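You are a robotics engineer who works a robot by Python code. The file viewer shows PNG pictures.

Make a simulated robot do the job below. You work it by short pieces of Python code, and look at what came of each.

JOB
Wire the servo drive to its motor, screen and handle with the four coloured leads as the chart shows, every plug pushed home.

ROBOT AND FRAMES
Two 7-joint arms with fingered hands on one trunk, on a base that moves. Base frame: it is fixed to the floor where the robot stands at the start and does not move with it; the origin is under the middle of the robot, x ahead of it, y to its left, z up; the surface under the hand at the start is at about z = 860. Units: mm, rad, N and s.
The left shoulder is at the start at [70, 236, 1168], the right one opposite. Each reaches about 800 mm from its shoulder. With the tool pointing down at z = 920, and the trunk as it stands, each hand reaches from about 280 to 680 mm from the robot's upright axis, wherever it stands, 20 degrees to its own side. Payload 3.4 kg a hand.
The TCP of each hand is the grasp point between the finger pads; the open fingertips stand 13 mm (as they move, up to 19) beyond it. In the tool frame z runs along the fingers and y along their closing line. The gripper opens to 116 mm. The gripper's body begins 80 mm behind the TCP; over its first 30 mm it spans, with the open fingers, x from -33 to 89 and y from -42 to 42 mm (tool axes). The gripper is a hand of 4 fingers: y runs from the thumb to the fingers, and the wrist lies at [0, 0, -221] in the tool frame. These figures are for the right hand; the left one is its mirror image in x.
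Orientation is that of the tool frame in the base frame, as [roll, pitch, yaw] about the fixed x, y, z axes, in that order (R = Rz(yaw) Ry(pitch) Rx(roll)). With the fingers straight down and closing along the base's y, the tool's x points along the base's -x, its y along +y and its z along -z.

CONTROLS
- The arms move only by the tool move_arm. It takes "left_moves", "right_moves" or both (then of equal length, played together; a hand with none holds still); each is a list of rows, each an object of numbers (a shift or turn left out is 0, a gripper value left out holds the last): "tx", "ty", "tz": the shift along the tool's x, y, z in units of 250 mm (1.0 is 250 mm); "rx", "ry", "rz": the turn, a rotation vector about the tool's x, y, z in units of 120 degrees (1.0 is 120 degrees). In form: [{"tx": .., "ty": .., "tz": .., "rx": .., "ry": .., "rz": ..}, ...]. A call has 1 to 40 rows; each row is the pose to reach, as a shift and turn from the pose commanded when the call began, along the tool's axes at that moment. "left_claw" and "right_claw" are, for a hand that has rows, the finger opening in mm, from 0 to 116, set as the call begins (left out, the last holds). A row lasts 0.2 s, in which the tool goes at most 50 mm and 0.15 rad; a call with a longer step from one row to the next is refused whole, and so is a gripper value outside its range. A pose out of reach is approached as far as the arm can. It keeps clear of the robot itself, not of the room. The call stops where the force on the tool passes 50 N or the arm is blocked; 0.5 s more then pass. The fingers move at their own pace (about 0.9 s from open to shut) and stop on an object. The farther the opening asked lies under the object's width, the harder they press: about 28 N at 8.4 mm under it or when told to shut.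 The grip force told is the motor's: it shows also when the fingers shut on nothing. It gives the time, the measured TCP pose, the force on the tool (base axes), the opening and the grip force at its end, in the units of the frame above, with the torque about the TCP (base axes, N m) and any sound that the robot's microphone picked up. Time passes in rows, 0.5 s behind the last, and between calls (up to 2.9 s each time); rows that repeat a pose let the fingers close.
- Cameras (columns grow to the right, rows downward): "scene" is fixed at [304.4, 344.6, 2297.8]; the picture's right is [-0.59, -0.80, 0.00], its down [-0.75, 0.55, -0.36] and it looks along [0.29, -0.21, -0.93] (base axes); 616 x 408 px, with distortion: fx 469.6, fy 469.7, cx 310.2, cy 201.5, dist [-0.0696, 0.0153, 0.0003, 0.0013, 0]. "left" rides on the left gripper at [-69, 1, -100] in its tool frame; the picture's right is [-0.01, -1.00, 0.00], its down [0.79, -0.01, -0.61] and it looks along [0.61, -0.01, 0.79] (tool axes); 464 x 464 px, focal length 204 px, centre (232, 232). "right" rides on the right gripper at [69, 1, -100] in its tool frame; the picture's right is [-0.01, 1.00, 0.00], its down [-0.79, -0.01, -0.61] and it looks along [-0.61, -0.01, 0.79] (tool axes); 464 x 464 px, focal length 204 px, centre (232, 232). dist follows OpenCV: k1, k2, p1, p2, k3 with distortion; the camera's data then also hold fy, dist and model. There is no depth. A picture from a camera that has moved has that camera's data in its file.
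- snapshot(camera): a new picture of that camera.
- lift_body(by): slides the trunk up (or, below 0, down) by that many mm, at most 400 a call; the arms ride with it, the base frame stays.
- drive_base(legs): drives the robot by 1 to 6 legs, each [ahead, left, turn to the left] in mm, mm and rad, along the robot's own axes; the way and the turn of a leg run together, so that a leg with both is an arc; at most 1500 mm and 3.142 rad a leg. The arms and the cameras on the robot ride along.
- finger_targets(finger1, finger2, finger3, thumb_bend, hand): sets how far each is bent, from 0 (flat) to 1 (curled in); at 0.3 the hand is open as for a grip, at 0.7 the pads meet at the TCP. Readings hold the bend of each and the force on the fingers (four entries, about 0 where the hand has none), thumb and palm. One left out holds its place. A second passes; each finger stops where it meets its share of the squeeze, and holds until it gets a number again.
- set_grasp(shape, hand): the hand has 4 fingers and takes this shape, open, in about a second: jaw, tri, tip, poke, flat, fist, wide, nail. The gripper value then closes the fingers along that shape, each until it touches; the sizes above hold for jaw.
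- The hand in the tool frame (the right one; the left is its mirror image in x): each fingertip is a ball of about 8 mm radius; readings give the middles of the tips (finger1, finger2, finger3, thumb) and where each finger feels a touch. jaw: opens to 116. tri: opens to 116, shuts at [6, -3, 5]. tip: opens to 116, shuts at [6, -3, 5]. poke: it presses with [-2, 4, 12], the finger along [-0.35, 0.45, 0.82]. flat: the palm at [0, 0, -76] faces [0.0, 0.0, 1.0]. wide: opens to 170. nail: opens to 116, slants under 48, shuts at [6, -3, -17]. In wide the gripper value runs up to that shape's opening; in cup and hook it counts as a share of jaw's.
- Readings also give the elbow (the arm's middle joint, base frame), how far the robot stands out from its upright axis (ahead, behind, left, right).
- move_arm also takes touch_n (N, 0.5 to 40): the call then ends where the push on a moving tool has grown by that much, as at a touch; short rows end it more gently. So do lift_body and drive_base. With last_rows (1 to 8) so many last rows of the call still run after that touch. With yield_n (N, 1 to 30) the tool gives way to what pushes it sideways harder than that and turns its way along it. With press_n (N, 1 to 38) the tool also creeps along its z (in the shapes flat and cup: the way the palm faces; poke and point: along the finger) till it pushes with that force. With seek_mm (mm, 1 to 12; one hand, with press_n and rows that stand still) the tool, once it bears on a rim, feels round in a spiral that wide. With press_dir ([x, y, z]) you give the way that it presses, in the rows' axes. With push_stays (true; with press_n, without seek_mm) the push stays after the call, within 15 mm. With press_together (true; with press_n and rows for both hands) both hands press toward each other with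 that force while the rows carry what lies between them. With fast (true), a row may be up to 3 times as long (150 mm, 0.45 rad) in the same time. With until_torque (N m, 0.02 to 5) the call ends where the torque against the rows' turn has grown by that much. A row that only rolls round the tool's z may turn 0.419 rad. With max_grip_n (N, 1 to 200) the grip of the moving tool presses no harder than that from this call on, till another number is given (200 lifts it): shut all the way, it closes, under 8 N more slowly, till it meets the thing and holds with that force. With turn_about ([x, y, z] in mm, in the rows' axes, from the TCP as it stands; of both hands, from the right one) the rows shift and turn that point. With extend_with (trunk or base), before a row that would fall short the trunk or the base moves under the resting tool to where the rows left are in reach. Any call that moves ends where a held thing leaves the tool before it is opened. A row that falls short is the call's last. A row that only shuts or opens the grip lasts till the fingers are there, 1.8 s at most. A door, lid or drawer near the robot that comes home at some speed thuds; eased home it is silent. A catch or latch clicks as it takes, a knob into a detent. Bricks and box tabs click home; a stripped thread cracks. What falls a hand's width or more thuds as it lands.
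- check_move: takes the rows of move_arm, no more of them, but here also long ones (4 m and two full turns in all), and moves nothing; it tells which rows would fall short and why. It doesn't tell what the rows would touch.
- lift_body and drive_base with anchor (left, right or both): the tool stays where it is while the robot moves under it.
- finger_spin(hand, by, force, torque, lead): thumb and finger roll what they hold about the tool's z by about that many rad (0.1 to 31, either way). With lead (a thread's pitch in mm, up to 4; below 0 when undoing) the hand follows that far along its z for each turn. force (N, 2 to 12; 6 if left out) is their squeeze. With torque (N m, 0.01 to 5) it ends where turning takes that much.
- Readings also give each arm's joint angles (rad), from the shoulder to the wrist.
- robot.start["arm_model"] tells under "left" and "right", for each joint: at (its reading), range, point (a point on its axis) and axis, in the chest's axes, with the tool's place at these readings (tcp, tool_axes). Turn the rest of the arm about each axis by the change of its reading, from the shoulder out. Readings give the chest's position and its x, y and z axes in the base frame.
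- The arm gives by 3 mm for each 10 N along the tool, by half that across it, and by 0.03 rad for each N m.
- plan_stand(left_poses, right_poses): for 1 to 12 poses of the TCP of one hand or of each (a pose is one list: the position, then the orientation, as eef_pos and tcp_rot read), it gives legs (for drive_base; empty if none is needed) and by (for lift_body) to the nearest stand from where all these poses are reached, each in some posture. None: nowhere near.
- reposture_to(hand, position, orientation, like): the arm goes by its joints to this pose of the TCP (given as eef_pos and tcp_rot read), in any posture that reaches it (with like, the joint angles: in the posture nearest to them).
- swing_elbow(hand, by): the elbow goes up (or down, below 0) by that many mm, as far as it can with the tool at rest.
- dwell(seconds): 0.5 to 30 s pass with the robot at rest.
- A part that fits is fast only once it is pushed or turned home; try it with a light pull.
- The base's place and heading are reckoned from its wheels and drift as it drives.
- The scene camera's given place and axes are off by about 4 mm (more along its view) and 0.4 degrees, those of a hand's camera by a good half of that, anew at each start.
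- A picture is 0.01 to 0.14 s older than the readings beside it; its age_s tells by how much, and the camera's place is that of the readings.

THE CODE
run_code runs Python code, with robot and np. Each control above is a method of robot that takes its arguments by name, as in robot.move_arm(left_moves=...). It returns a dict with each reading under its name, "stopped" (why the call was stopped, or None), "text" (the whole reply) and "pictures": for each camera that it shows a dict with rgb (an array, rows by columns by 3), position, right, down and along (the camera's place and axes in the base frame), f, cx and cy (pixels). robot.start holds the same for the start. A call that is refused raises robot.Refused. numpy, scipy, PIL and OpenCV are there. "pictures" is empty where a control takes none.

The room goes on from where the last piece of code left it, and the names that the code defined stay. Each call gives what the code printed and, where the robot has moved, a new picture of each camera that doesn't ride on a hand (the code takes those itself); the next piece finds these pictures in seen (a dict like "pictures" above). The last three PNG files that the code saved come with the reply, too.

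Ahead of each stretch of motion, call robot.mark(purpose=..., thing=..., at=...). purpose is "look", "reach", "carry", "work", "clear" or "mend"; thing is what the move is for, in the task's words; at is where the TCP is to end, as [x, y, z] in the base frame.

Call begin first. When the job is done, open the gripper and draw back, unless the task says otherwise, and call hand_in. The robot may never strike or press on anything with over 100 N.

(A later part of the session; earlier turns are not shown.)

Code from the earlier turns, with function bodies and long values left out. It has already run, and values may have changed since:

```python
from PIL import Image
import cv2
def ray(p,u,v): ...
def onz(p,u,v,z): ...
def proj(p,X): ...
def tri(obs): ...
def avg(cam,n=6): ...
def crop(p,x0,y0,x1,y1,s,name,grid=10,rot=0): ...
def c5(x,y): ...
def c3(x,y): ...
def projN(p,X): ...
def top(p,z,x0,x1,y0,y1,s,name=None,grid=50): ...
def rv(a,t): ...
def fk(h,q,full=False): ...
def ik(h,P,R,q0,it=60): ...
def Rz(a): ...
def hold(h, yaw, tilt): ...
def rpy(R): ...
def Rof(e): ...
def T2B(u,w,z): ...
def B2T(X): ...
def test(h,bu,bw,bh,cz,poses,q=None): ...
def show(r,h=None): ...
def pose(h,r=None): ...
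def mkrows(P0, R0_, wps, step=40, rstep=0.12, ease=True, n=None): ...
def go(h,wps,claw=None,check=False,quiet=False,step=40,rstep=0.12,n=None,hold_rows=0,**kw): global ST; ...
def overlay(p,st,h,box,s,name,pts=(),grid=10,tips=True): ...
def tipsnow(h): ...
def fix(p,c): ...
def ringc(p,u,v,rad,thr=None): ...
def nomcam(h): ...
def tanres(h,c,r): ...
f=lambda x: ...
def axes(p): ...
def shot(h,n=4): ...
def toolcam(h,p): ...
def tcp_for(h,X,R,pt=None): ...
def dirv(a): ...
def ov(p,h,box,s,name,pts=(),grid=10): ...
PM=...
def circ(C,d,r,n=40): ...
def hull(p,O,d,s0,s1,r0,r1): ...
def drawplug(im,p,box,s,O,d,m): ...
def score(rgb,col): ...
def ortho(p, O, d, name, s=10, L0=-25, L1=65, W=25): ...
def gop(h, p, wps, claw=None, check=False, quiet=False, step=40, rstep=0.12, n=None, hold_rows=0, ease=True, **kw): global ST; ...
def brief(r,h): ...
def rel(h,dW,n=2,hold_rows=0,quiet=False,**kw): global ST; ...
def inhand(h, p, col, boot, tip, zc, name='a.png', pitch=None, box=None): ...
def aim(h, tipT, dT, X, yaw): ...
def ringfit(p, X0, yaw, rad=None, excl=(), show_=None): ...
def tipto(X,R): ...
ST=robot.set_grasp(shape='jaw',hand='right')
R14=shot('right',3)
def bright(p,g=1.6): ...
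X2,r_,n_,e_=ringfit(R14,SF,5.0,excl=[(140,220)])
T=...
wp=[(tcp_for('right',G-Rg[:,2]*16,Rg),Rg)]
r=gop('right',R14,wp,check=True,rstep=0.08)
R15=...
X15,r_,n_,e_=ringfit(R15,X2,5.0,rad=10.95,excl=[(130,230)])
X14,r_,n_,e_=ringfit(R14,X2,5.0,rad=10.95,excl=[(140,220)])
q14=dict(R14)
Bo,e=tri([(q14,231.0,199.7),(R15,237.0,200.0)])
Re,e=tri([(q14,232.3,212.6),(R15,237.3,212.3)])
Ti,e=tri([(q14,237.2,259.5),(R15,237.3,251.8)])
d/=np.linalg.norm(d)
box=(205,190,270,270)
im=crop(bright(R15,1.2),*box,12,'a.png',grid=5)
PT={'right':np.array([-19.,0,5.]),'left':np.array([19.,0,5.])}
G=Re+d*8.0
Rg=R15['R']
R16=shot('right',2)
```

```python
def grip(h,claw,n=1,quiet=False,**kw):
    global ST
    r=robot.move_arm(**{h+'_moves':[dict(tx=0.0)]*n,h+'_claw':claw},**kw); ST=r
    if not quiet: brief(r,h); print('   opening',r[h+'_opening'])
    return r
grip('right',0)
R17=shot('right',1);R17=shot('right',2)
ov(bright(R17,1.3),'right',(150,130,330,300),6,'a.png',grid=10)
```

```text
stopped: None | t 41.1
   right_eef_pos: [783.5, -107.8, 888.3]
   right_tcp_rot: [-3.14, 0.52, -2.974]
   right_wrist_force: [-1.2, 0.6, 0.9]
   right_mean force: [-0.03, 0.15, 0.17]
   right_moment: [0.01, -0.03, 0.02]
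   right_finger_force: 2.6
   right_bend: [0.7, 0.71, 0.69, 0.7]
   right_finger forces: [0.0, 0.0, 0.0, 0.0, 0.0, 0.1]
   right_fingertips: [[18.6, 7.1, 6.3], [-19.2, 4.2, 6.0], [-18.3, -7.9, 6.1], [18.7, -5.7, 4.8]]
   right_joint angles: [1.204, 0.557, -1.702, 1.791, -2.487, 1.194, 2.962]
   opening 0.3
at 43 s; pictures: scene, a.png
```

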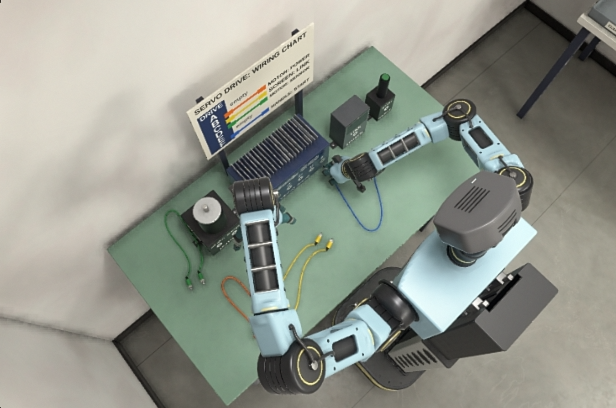

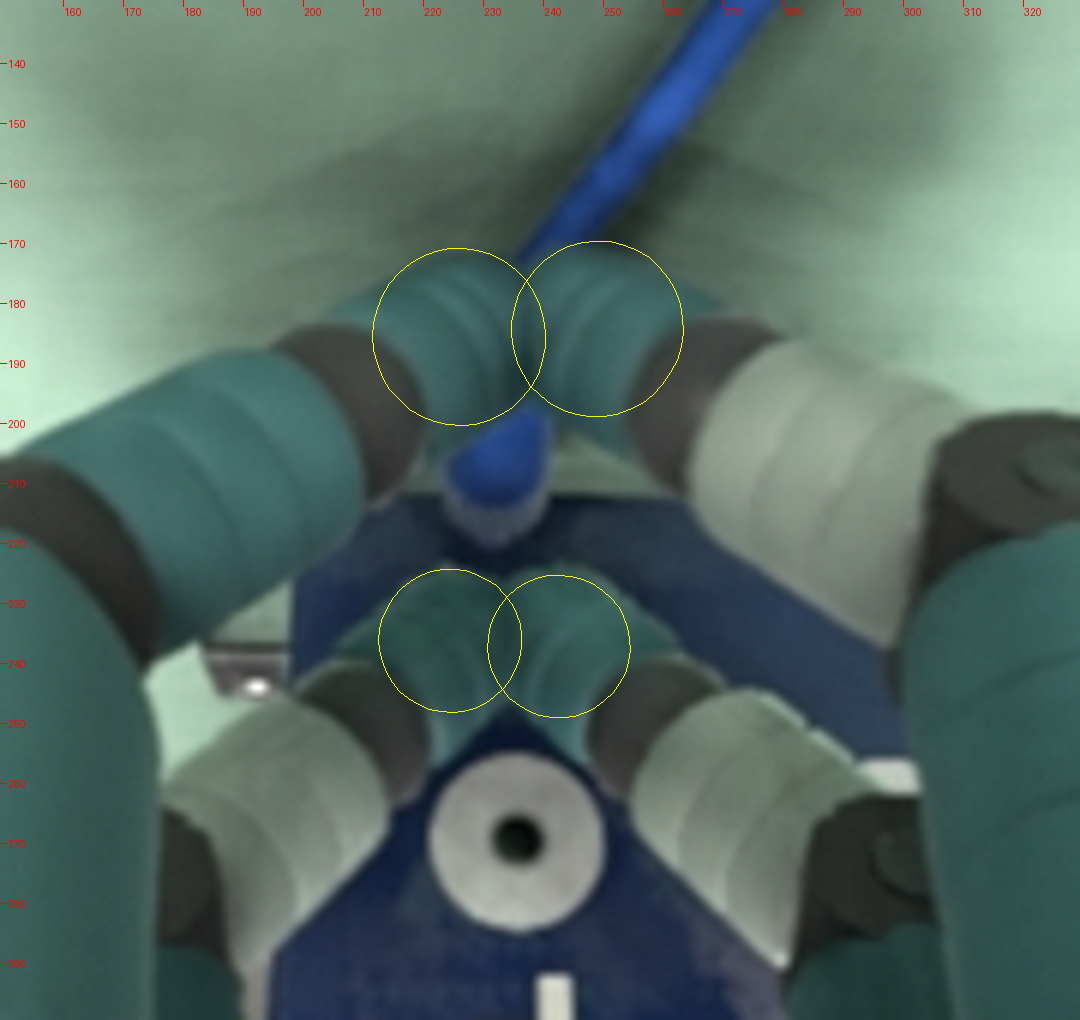

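```python
print(onz(R17,232,210,868.5),onz(R17,232,218,868.5),onz(R17,265,140,865),onz(R17,240,172,865))
F0=onz(R17,232,209,868.5); G=F0-dirv(5)*13; Rg=hold('right',5,0.5)
robot.mark(purpose='mend',thing='blue plug lying before socket F',at=list(map(float,tcp_for('right',G+[0,0,3],Rg))))
wp=[(tcp_for('right',G+[-3,0,30],Rg),Rg)]
r=gop('right',R17,wp,check=True,rstep=0.09)
if 'would fall short' not in r['text']:
    gop('right',R17,wp,claw=40,rstep=0.09)
    R18=shot('right',1);R18=shot('right',3)
    ov(bright(R18,1.3),'right',(150,110,330,280),6,'a.png',grid=10)
```

```text
[ 807.2  -106.17  868.5 ] [ 820.3  -104.09  868.5 ] [ 744.3  -100.54  865.  ] [ 768.46 -107.69  865.  ]
8 every row is in reach
stopped: None | t 46.9
   right_eef_pos: [772.5, -111.2, 902.6]
   right_tcp_rot: [-3.137, 0.011, -3.057]
   right_wrist_force: [-0.5, -0.6, -0.8]
   right_moment: [-0.01, 0.0, 0.0]
   right_finger_force: 0.1
   right_bend: [0.56, 0.56, 0.56, 0.57]
   right_finger forces: [0.1, 0.0, 0.0, 0.1, 0.0, 0.0]
   right_fingertips: [[19.6, 28.4, 5.3], [-19.8, 28.1, 4.9], [-19.1, -27.8, 4.7], [18.2, -27.8, 5.7]]
   right_joint angles: [1.257, 0.403, -1.539, 1.417, -1.855, 1.431, 2.609]
at 47 s; pictures: scene, a.png
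```

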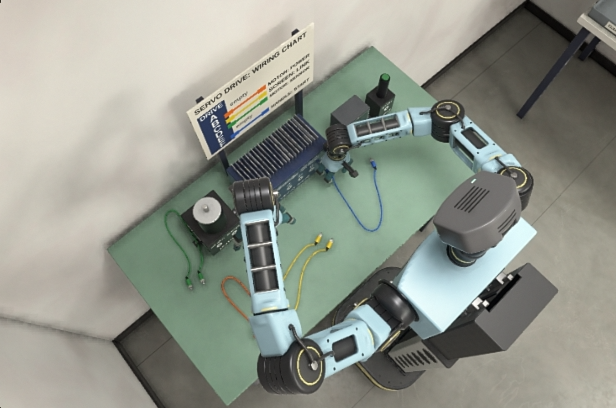

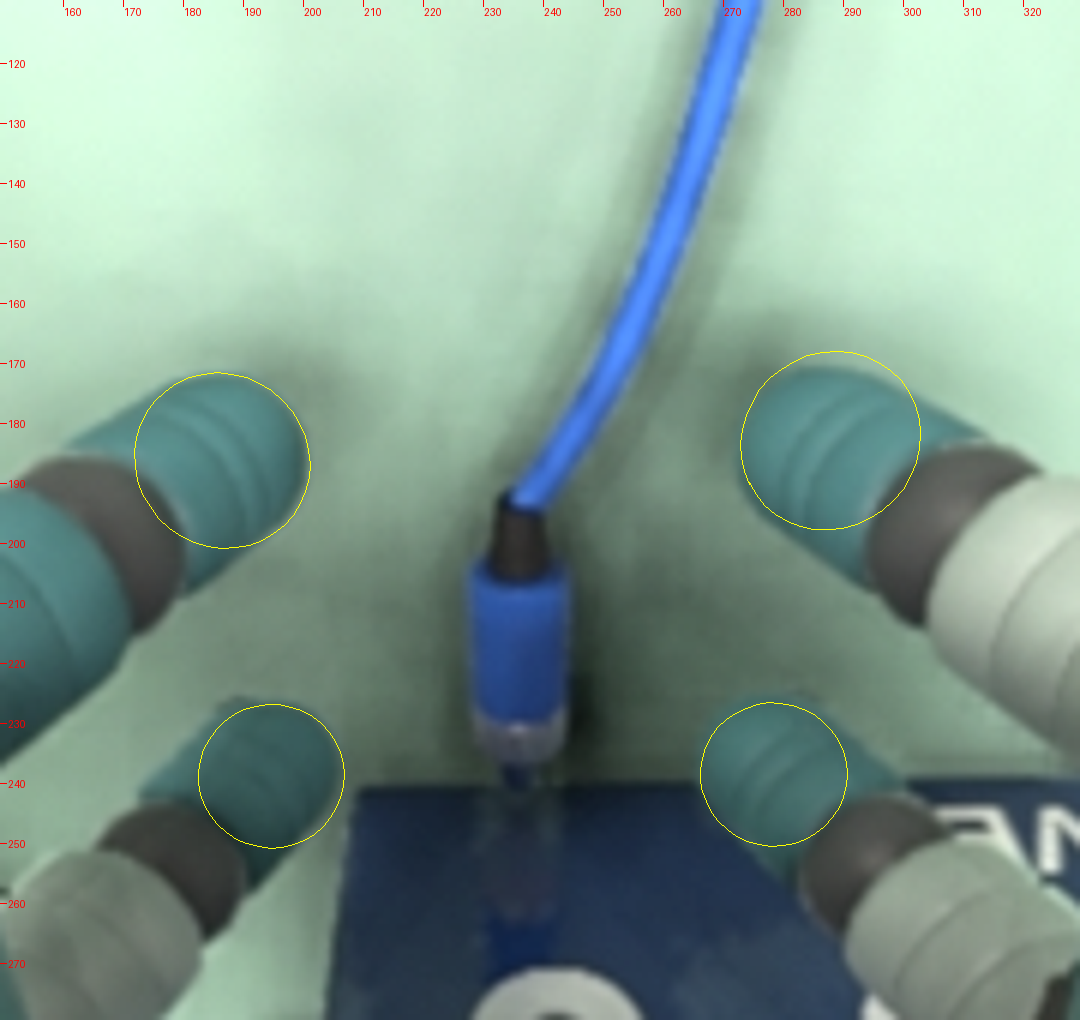

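```python
PM['blue'].update(L=21,Lc=6.3,Lp=9,r=6.4,rb=3.9,Lb=10)
ZT=862.0
def ontable(p,col,boot,tip,name='a.png',zt=None,box=None,g=1.3):
    m=PM[col]; z=(ZT if zt is None else zt)+m['r']
    b=onz(p,*boot,z); t=onz(p,*tip,z); d=(t-b)/np.linalg.norm(t-b); O=b+d*m['Lb']; yaw=np.degrees(np.arctan2(d[1],d[0]))
    print('rear',O,'yaw',yaw.round(1),'len',np.linalg.norm(t-b).round(1),'model',m['Lb']+m['L']+m['Lc']+m['Lp'])
    if box is None:
        c=(np.array(boot)+tip)/2; k=int(max(abs(np.subtract(boot,tip)).max()/2+12,30)); box=(int(c[0])-k,int(c[1])-k,int(c[0])+k,int(c[1])+k)
    s=max(4,900//(box[3]-box[1])); im=crop(bright(p,g),*box,s,name,grid=5); drawplug(im,p,box,s,O,d,m); im.save(name)
    return O,d,yaw
O,d,yaw=ontable(R18,'blue',(235.8,192.8),(235.7,239.3))
Rg=hold('right',yaw,0.0); G=O+d*9.0; G[2]=ZT+9.3
gop('right',R18,[(tcp_for('right',G+[0,0,10],Rg),Rg),(tcp_for('right',G+[0,0,-5],Rg),Rg)],step=3,touch_n=1.5,ease=False)
R19=shot('right',1);R19=shot('right',2); print(R19['P']+R19['R']@PT['right'],G)
ov(bright(R19,1.3),'right',(150,130,330,300),6,'b.png',grid=10)
```

```text
rear [ 782.26 -111.1   868.4 ] yaw 4.6 len 44.4 model 46.3
stopped: stopped in row 11 (right hand): the force on the tool changed by as much as was asked; the commanded pose now lies on the row's line, as far along as the tool got | t 49.9
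   right_eef_pos: [773.2, -110.9, 874.1]
   right_tcp_rot: [3.141, 0.003, -3.056]
   right_wrist_force: [0.2, -0.6, 0.1]
   right_moment: [-0.04, 0.01, -0.01]
   right_finger_force: 0.1
   right_bend: [0.56, 0.56, 0.56, 0.56]
   right_finger forces: [0.1, 0.0, 0.1, 0.0, 0.0, 0.1]
   right_fingertips: [[19.6, 28.4, 5.3], [-19.8, 28.1, 4.9], [-19.1, -27.8, 4.7], [18.2, -27.8, 5.7]]
   right_joint angles: [1.211, 0.375, -1.559, 1.347, -1.876, 1.379, 2.58]
   stopped in row 11 (right hand): the force on the tool changed by as much as was asked; the commanded pose now lies on the row's line, as far along as the tool got
[ 791.55 -110.4   869.6 ] [ 791.23 -110.37  871.3 ]
at 50 s; pictures: scene, a.png, b.png
```

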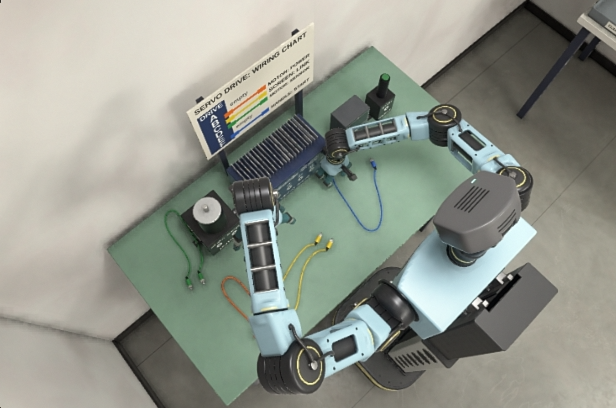

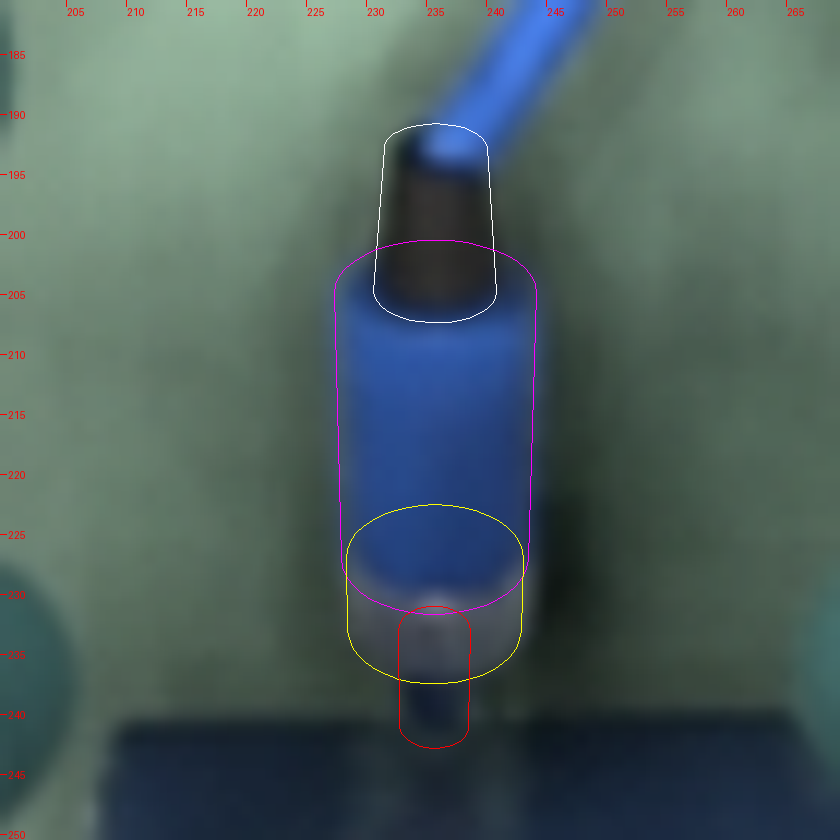

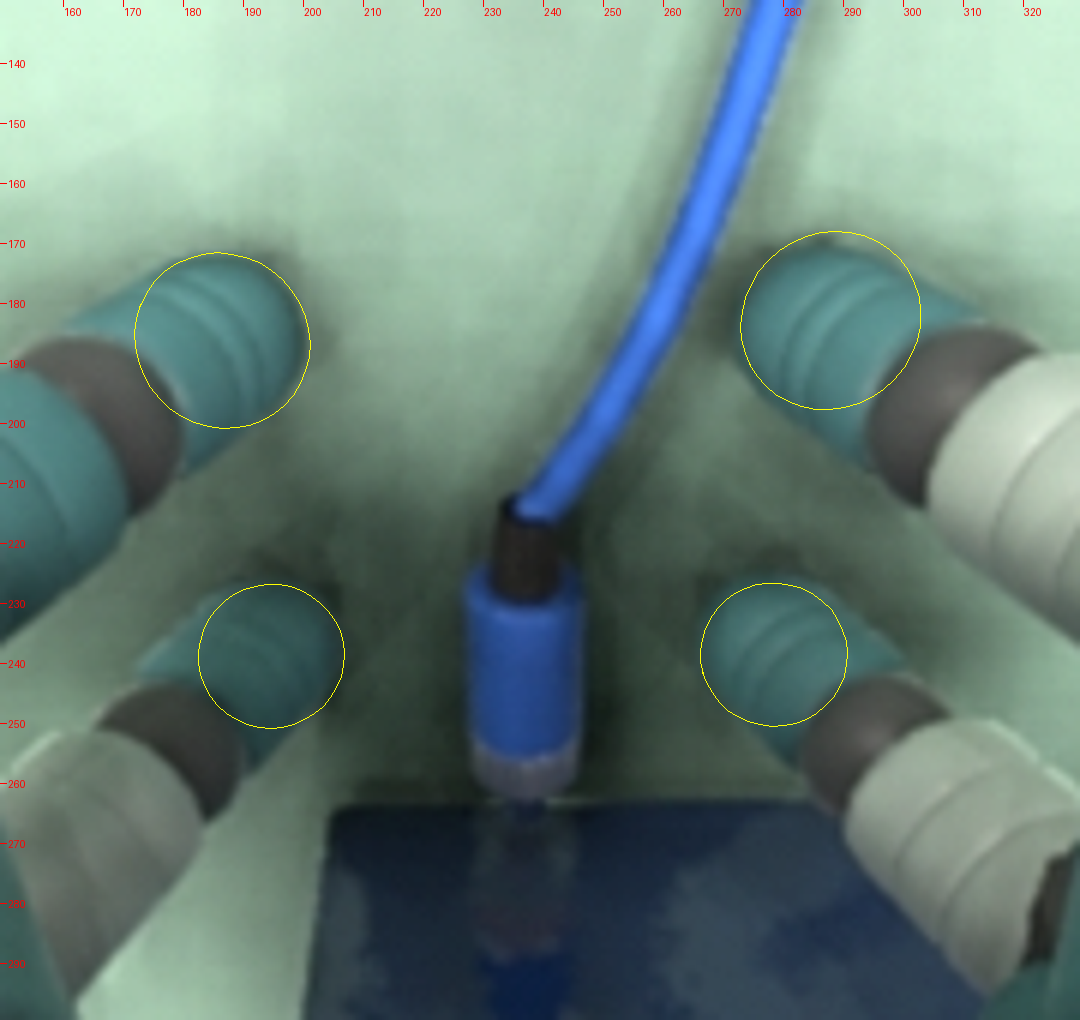

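```python
ZT=860.3
grip('right',0,n=6,press_n=2)
R20=shot('right',1);R20=shot('right',2); print(R20['P']+R20['R']@PT['right'])
ov(bright(R20,1.3),'right',(150,130,330,300),6,'b.png',grid=10)
```

```text
stopped: None | t 52.5
   right_eef_pos: [773.6, -109.0, 878.0]
   right_tcp_rot: [3.138, 0.006, -3.057]
   right_wrist_force: [0.0, 0.4, 6.4]
   right_mean force: [-0.27, 0.49, 3.91]
   right_moment: [0.0, -0.14, -0.01]
   right_finger_force: 25.3
   right_bend: [0.7, 0.72, 0.71, 0.7]
   right_finger forces: [0.0, 19.0, 18.9, 0.0, 0.0, 0.1]
   right_fingertips: [[18.9, 6.9, 4.5], [-19.3, 5.8, 2.1], [-19.1, -7.6, 2.4], [18.5, -4.9, 4.7]]
   right_touch: [-, [-21.6, 4.2, 9.9], [-18.2, -6.1, 9.9], -]
   right_joint angles: [1.215, 0.38, -1.555, 1.358, -1.878, 1.381, 2.585]
   opening 0.0
[ 790.84 -108.81  874.01]
at 52 s; pictures: scene, b.png
```

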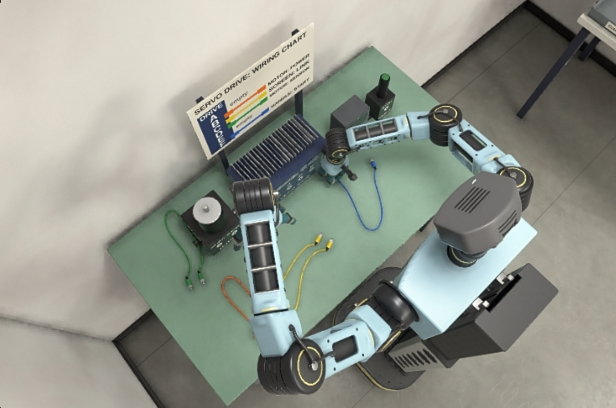

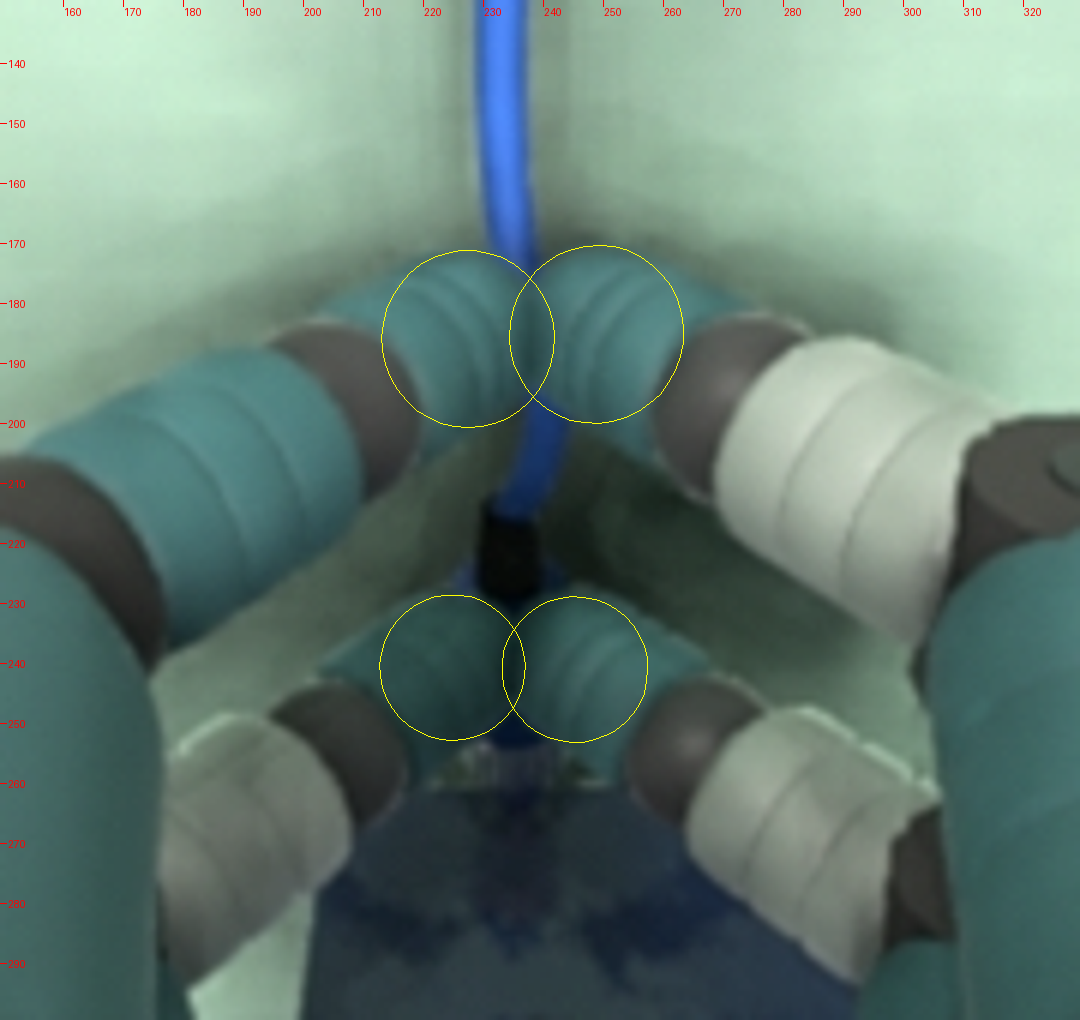

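```python
R20=shot('right',6)
crop(bright(R20,2.6),205,195,270,280,12,'a.png',grid=5)
crop(bright(R19,2.0),205,195,270,280,12,'b.png',grid=5)
```

```text
at 52 s; pictures: a.png, b.png
```

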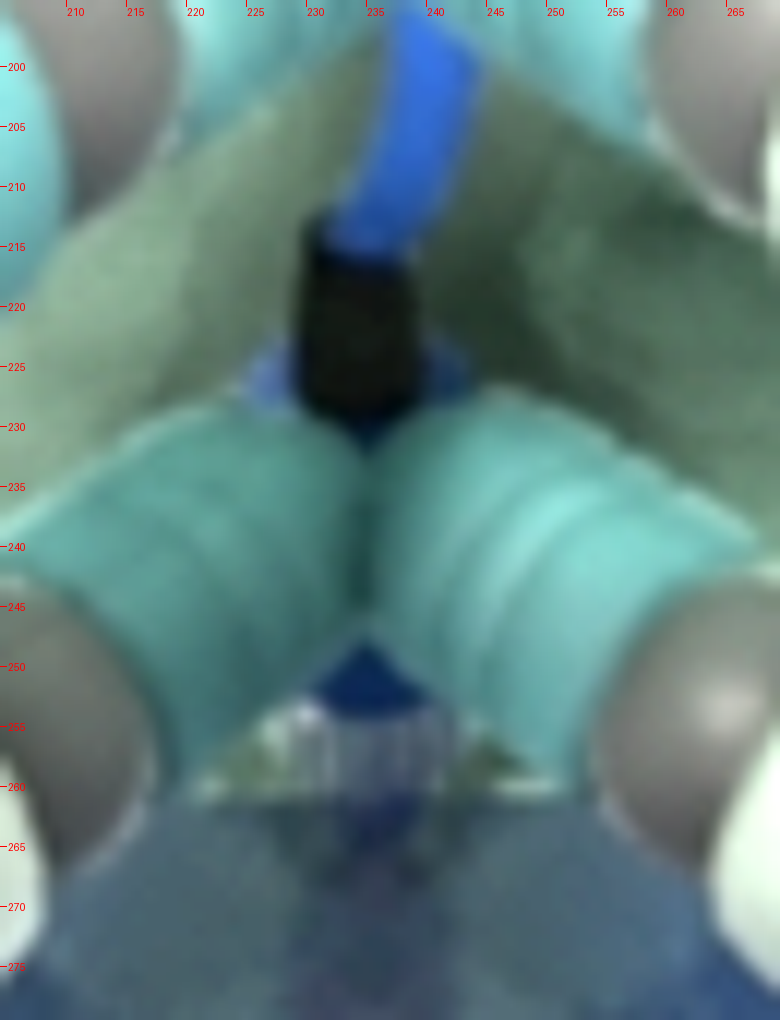

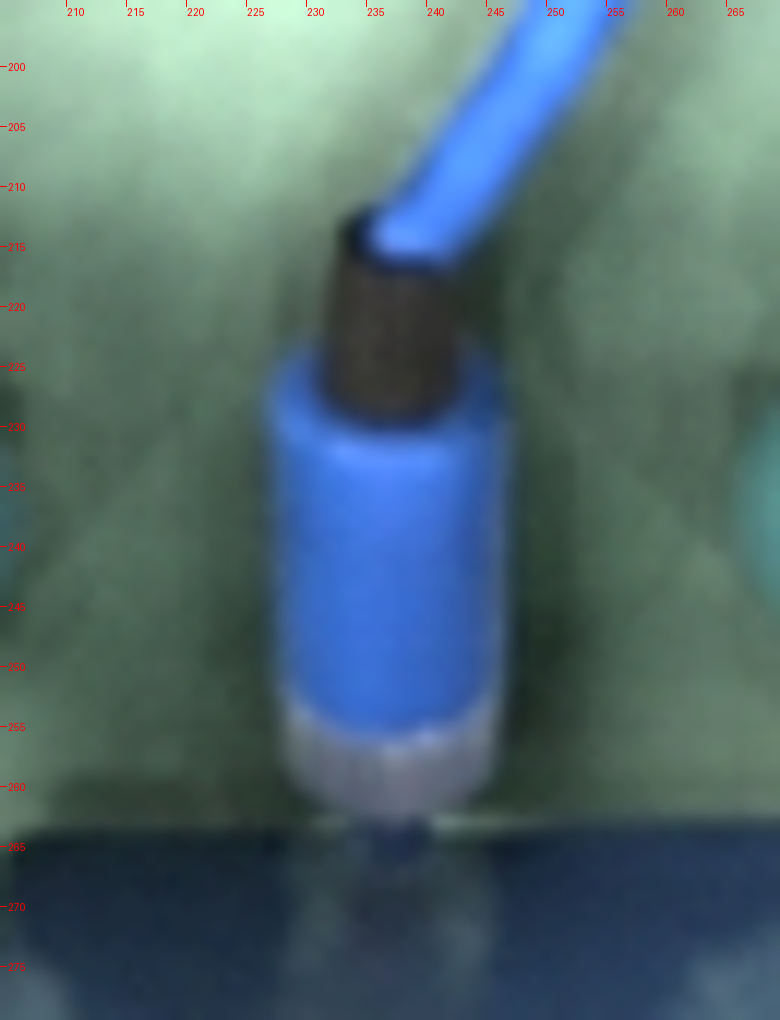

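```python
rel('right',[-5,-0.4,15],n=4)
R21=shot('right',1);R21=shot('right',4)
crop(bright(R21,2.2),195,170,280,280,10,'a.png',grid=5)
```

```text
stopped: None | t 53.9
   right_eef_pos: [768.2, -110.7, 889.4]
   right_tcp_rot: [3.14, 0.003, -3.058]
   right_wrist_force: [-0.4, -0.5, 0.4]
   right_moment: [0.01, 0.0, 0.03]
   right_finger_force: 19.9
   right_bend: [0.7, 0.73, 0.72, 0.7]
   right_finger forces: [0.1, 0.0, 0.0, 0.0, 0.0, 0.1]
   right_fingertips: [[19.2, 8.5, 4.9], [-18.8, 3.0, 1.0], [-18.8, -4.7, 2.0], [17.8, -5.7, 4.5]]
   right_joint angles: [1.23, 0.403, -1.546, 1.41, -1.868, 1.408, 2.608]
at 54 s; pictures: scene, a.png
```

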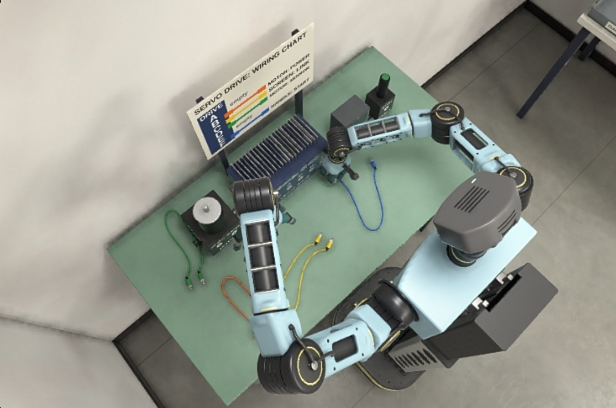

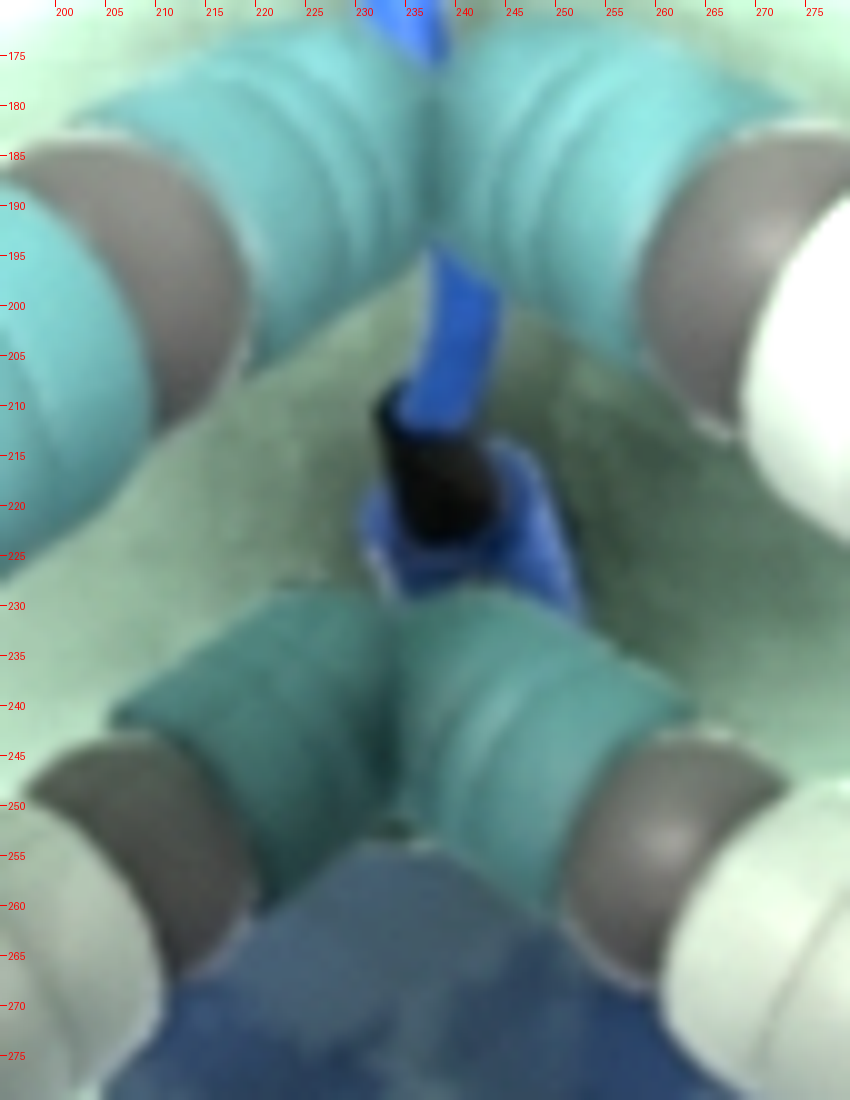

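```python
ST=robot.set_grasp(shape='nail',hand='right')
R22=shot('right',1);R22=shot('right',3)
crop(bright(R22,1.5),190,150,300,280,8,'a.png',grid=5)
```

```text
at 58 s; pictures: scene, a.png
```

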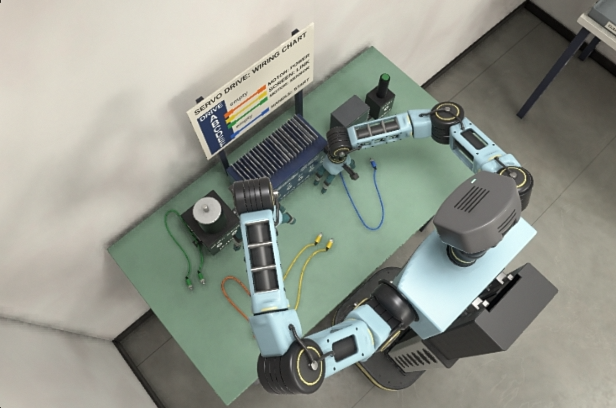

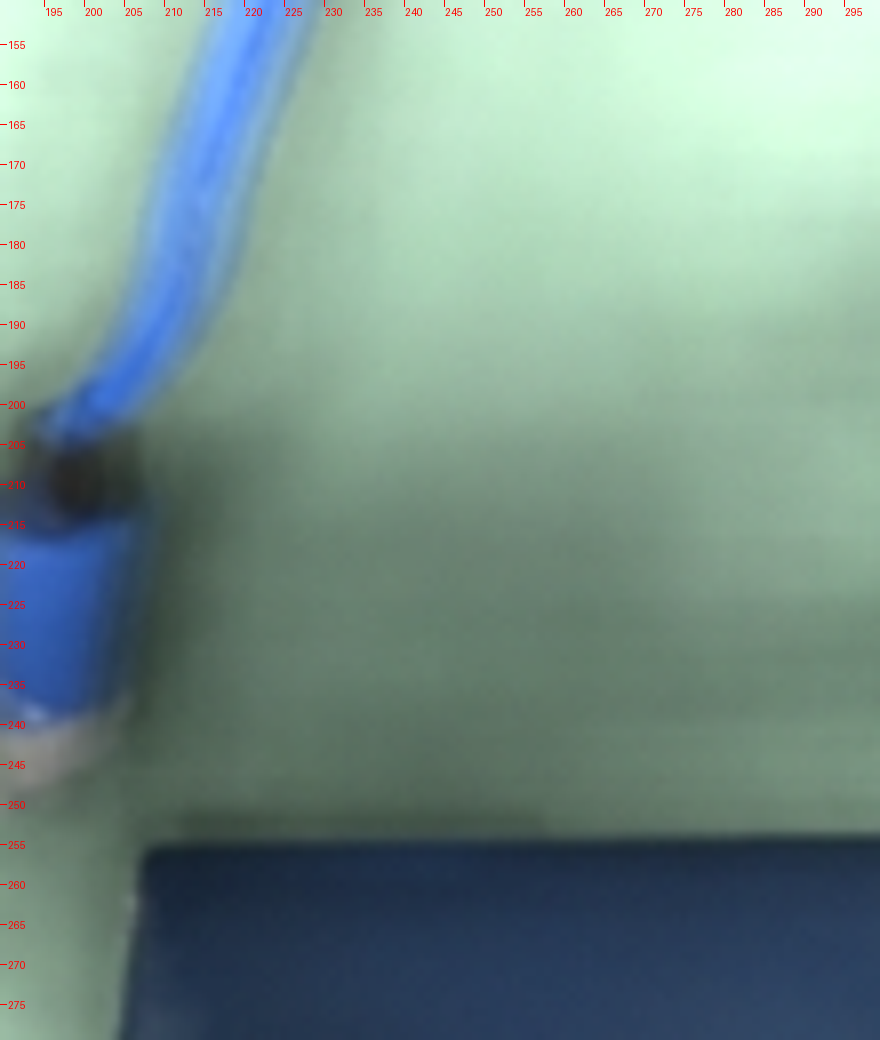

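```python
R22=shot('right',3)
crop(bright(R22,1.3),150,150,270,280,8,'a.png',grid=5)
```

```text
at 62 s; pictures: a.png
```

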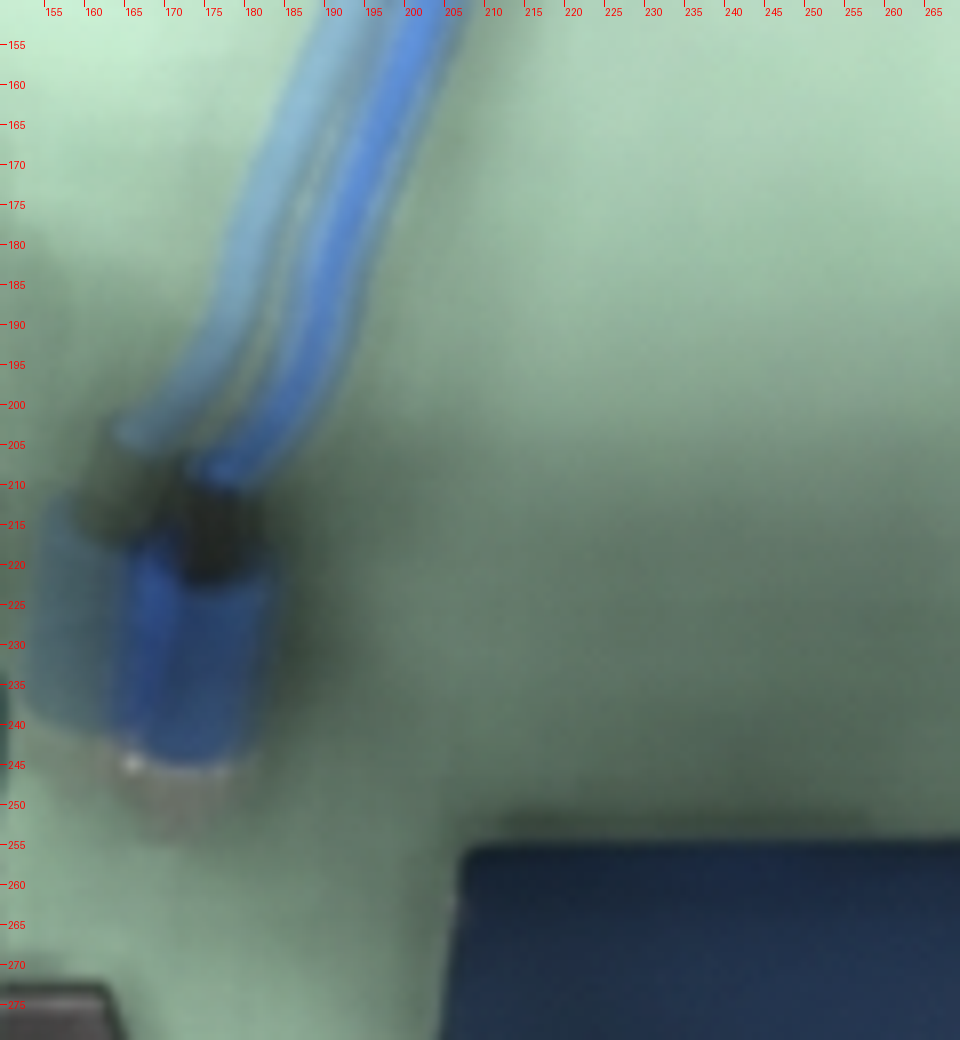

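```python
def still(h,maxn=12):
    last=None
    for i in range(maxn):
        r=robot.snapshot(camera=h); im=r['pictures'][h]['rgb'].astype(np.float32); im=cv2.GaussianBlur(im,(0,0),1.2)
        if last is not None:
            dd=np.abs(im-last).max()
            if dd<14: break
        last=im
    print('still after',i,dd)
    return shot(h,3)
R22=still('right')
crop(bright(R22,1.3),100,130,270,300,6,'a.png',grid=5)
```

```text
still after 11 59.906754
at 74 s; pictures: a.png
```

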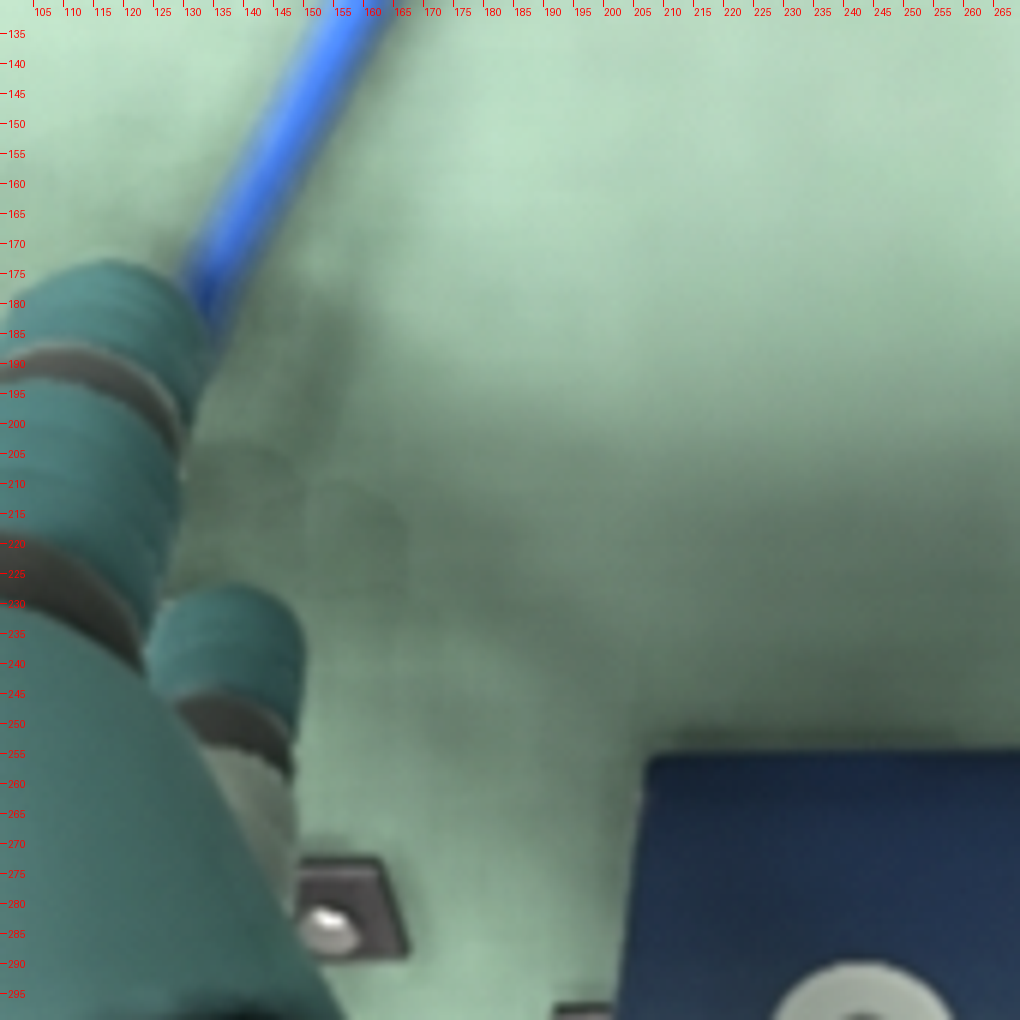

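```python
ims=[]
for i in range(4):
    r=robot.snapshot(camera='scene'); ims.append(crop(r['pictures']['scene'],310,120,410,240,4,'a.png',grid=0))
    r2=robot.snapshot(camera='right')
    print(r['text'])
W=Image.new('RGB',(1600,480))
for i,im in enumerate(ims): W.paste(im,(400*i,0))
W.save('a.png')
crop(r2['pictures']['right'],0,0,464,400,2,'b.png',grid=20)
```

```text
taken
taken
taken
taken
at 81 s; pictures: a.png, b.png
```

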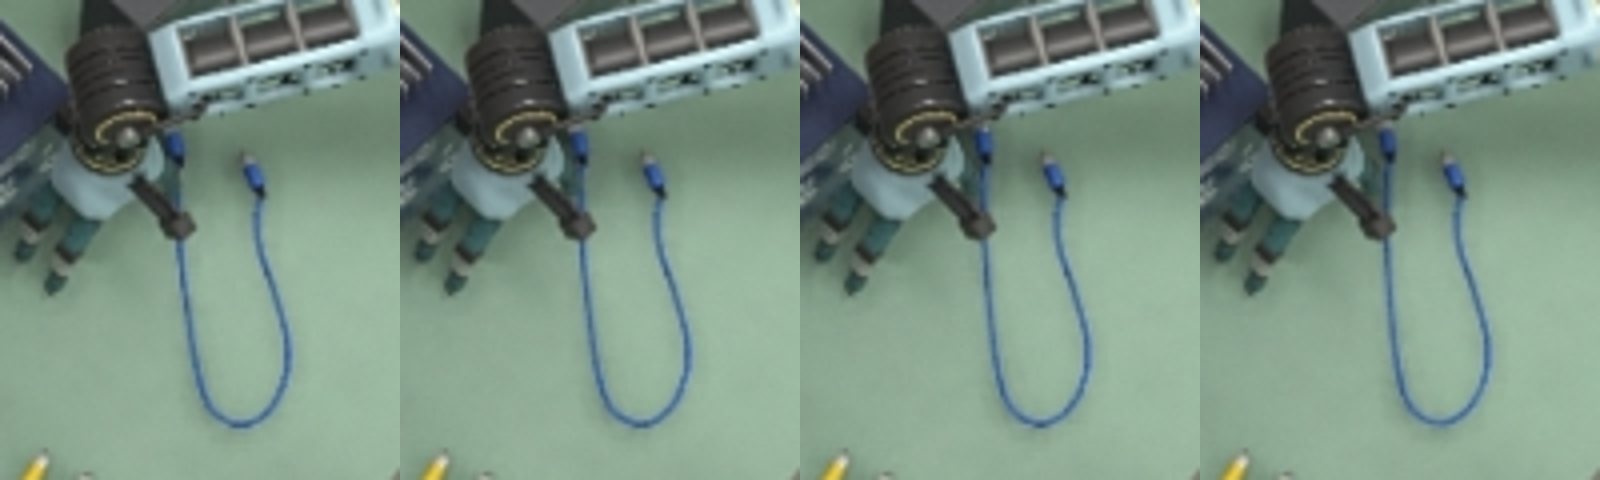

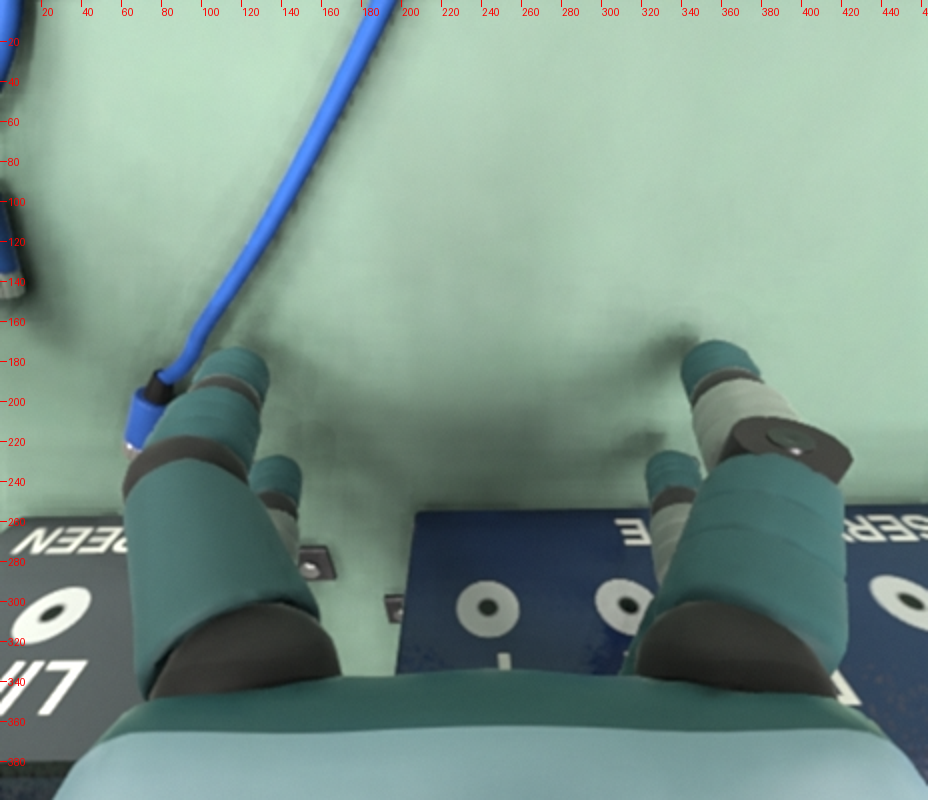

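```python
def blob(p,col,thr,box=None):
    s=score(p['rgb'],col); m=(s>thr).astype(np.uint8); return m
prev=None
for i in range(14):
    p=robot.snapshot(camera='right')['pictures']['right']
    m=cv2.morphologyEx(blob(p,'blue',0.22),cv2.MORPH_OPEN,np.ones((10,10),np.uint8)); m[245:]=0; m[:150]=0
    yy,xx=np.nonzero(m); c=np.array([xx.mean(),yy.mean()]) if len(xx) else np.zeros(2); print(c,end=' ')
    if prev is not None and np.linalg.norm(c-prev)<0.1: break
    prev=c
R22=shot('right',2); crop(R22,0,0,464,400,2,'b.png',grid=20)
S2=avg('scene',2); top(S2,866,500,900,-400,0,2.5,'a.png')
```

```text
[ 66.62 209.6 ] [ 66.62 209.6 ]
at 83 s; pictures: b.png, a.png
```

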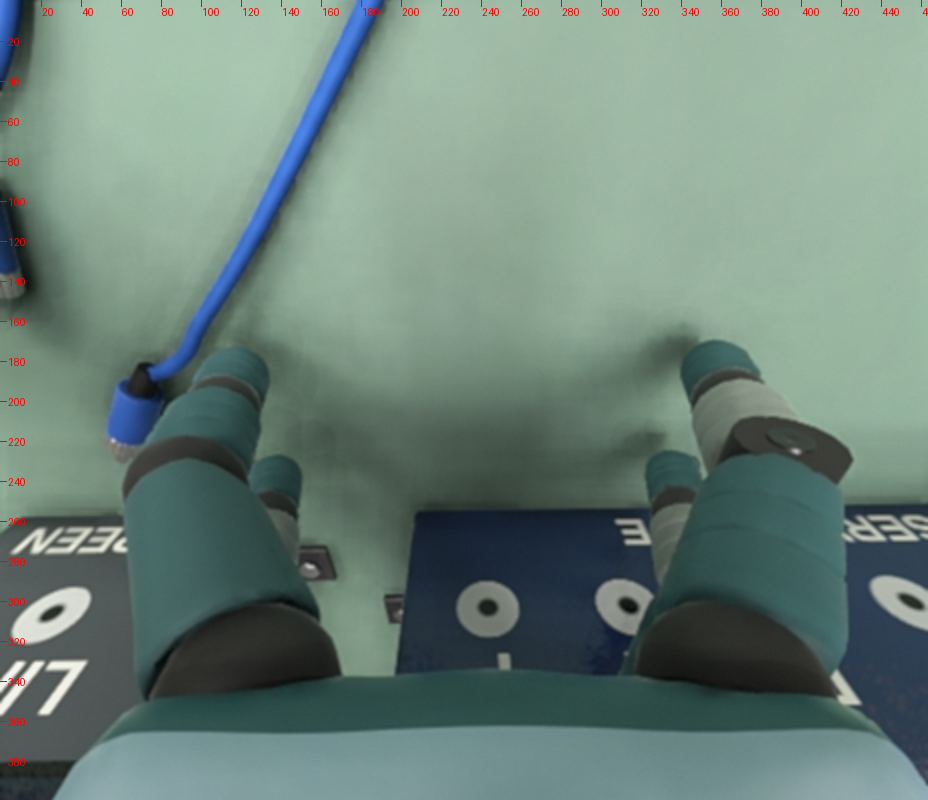

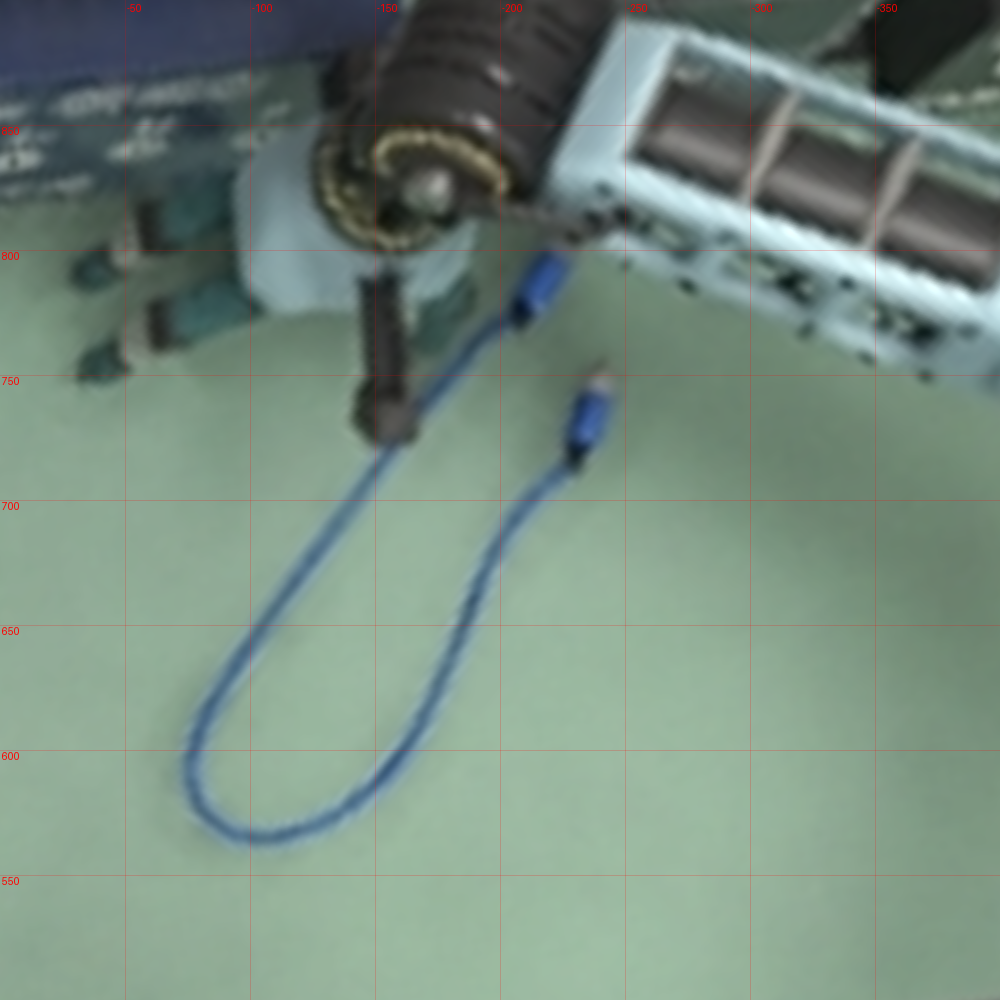

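```python
O,d,yaw=ontable(R22,'blue',(72.5,183.5),(60.5,228.5),name='a.png')
print(B2T(O))
top(R22,866.7,680,860,-300,-100,5,'b.png',grid=10)
PN={'right':np.array([-19.,0,-18.2]),'left':np.array([19.,0,-18.2])}
for yw in (yaw,-20):
    Rg=hold('right',yw,0); G=O+d*8; G[2]=ZT+8.6
    gop('right',R22,[(tcp_for('right',G+[0,0,42],Rg,PN['right']),Rg),(tcp_for('right',G,Rg,PN['right']),Rg)],check=True)
    P=tcp_for('right',G,Rg,PN['right'])
    print([B2T(P+Rg@np.array(c)).round() for c in [(-33,74,-45),(-33,42,-80),(-33,-74,-45)]])
```

```text
rear [ 771.29 -223.15  866.7 ] yaw -32.2 len 44.9 model 46.3
[ 746.35 -296.05  866.7 ]
9 every row is in reach
[array([ 809., -251.,  896.]), array([ 789., -276.,  931.]), array([ 719., -368.,  896.])]
7 every row is in reach
[array([ 797., -240.,  896.]), array([ 783., -269.,  931.]), array([ 733., -374.,  896.])]
at 83 s; pictures: scene, a.png, b.png
```

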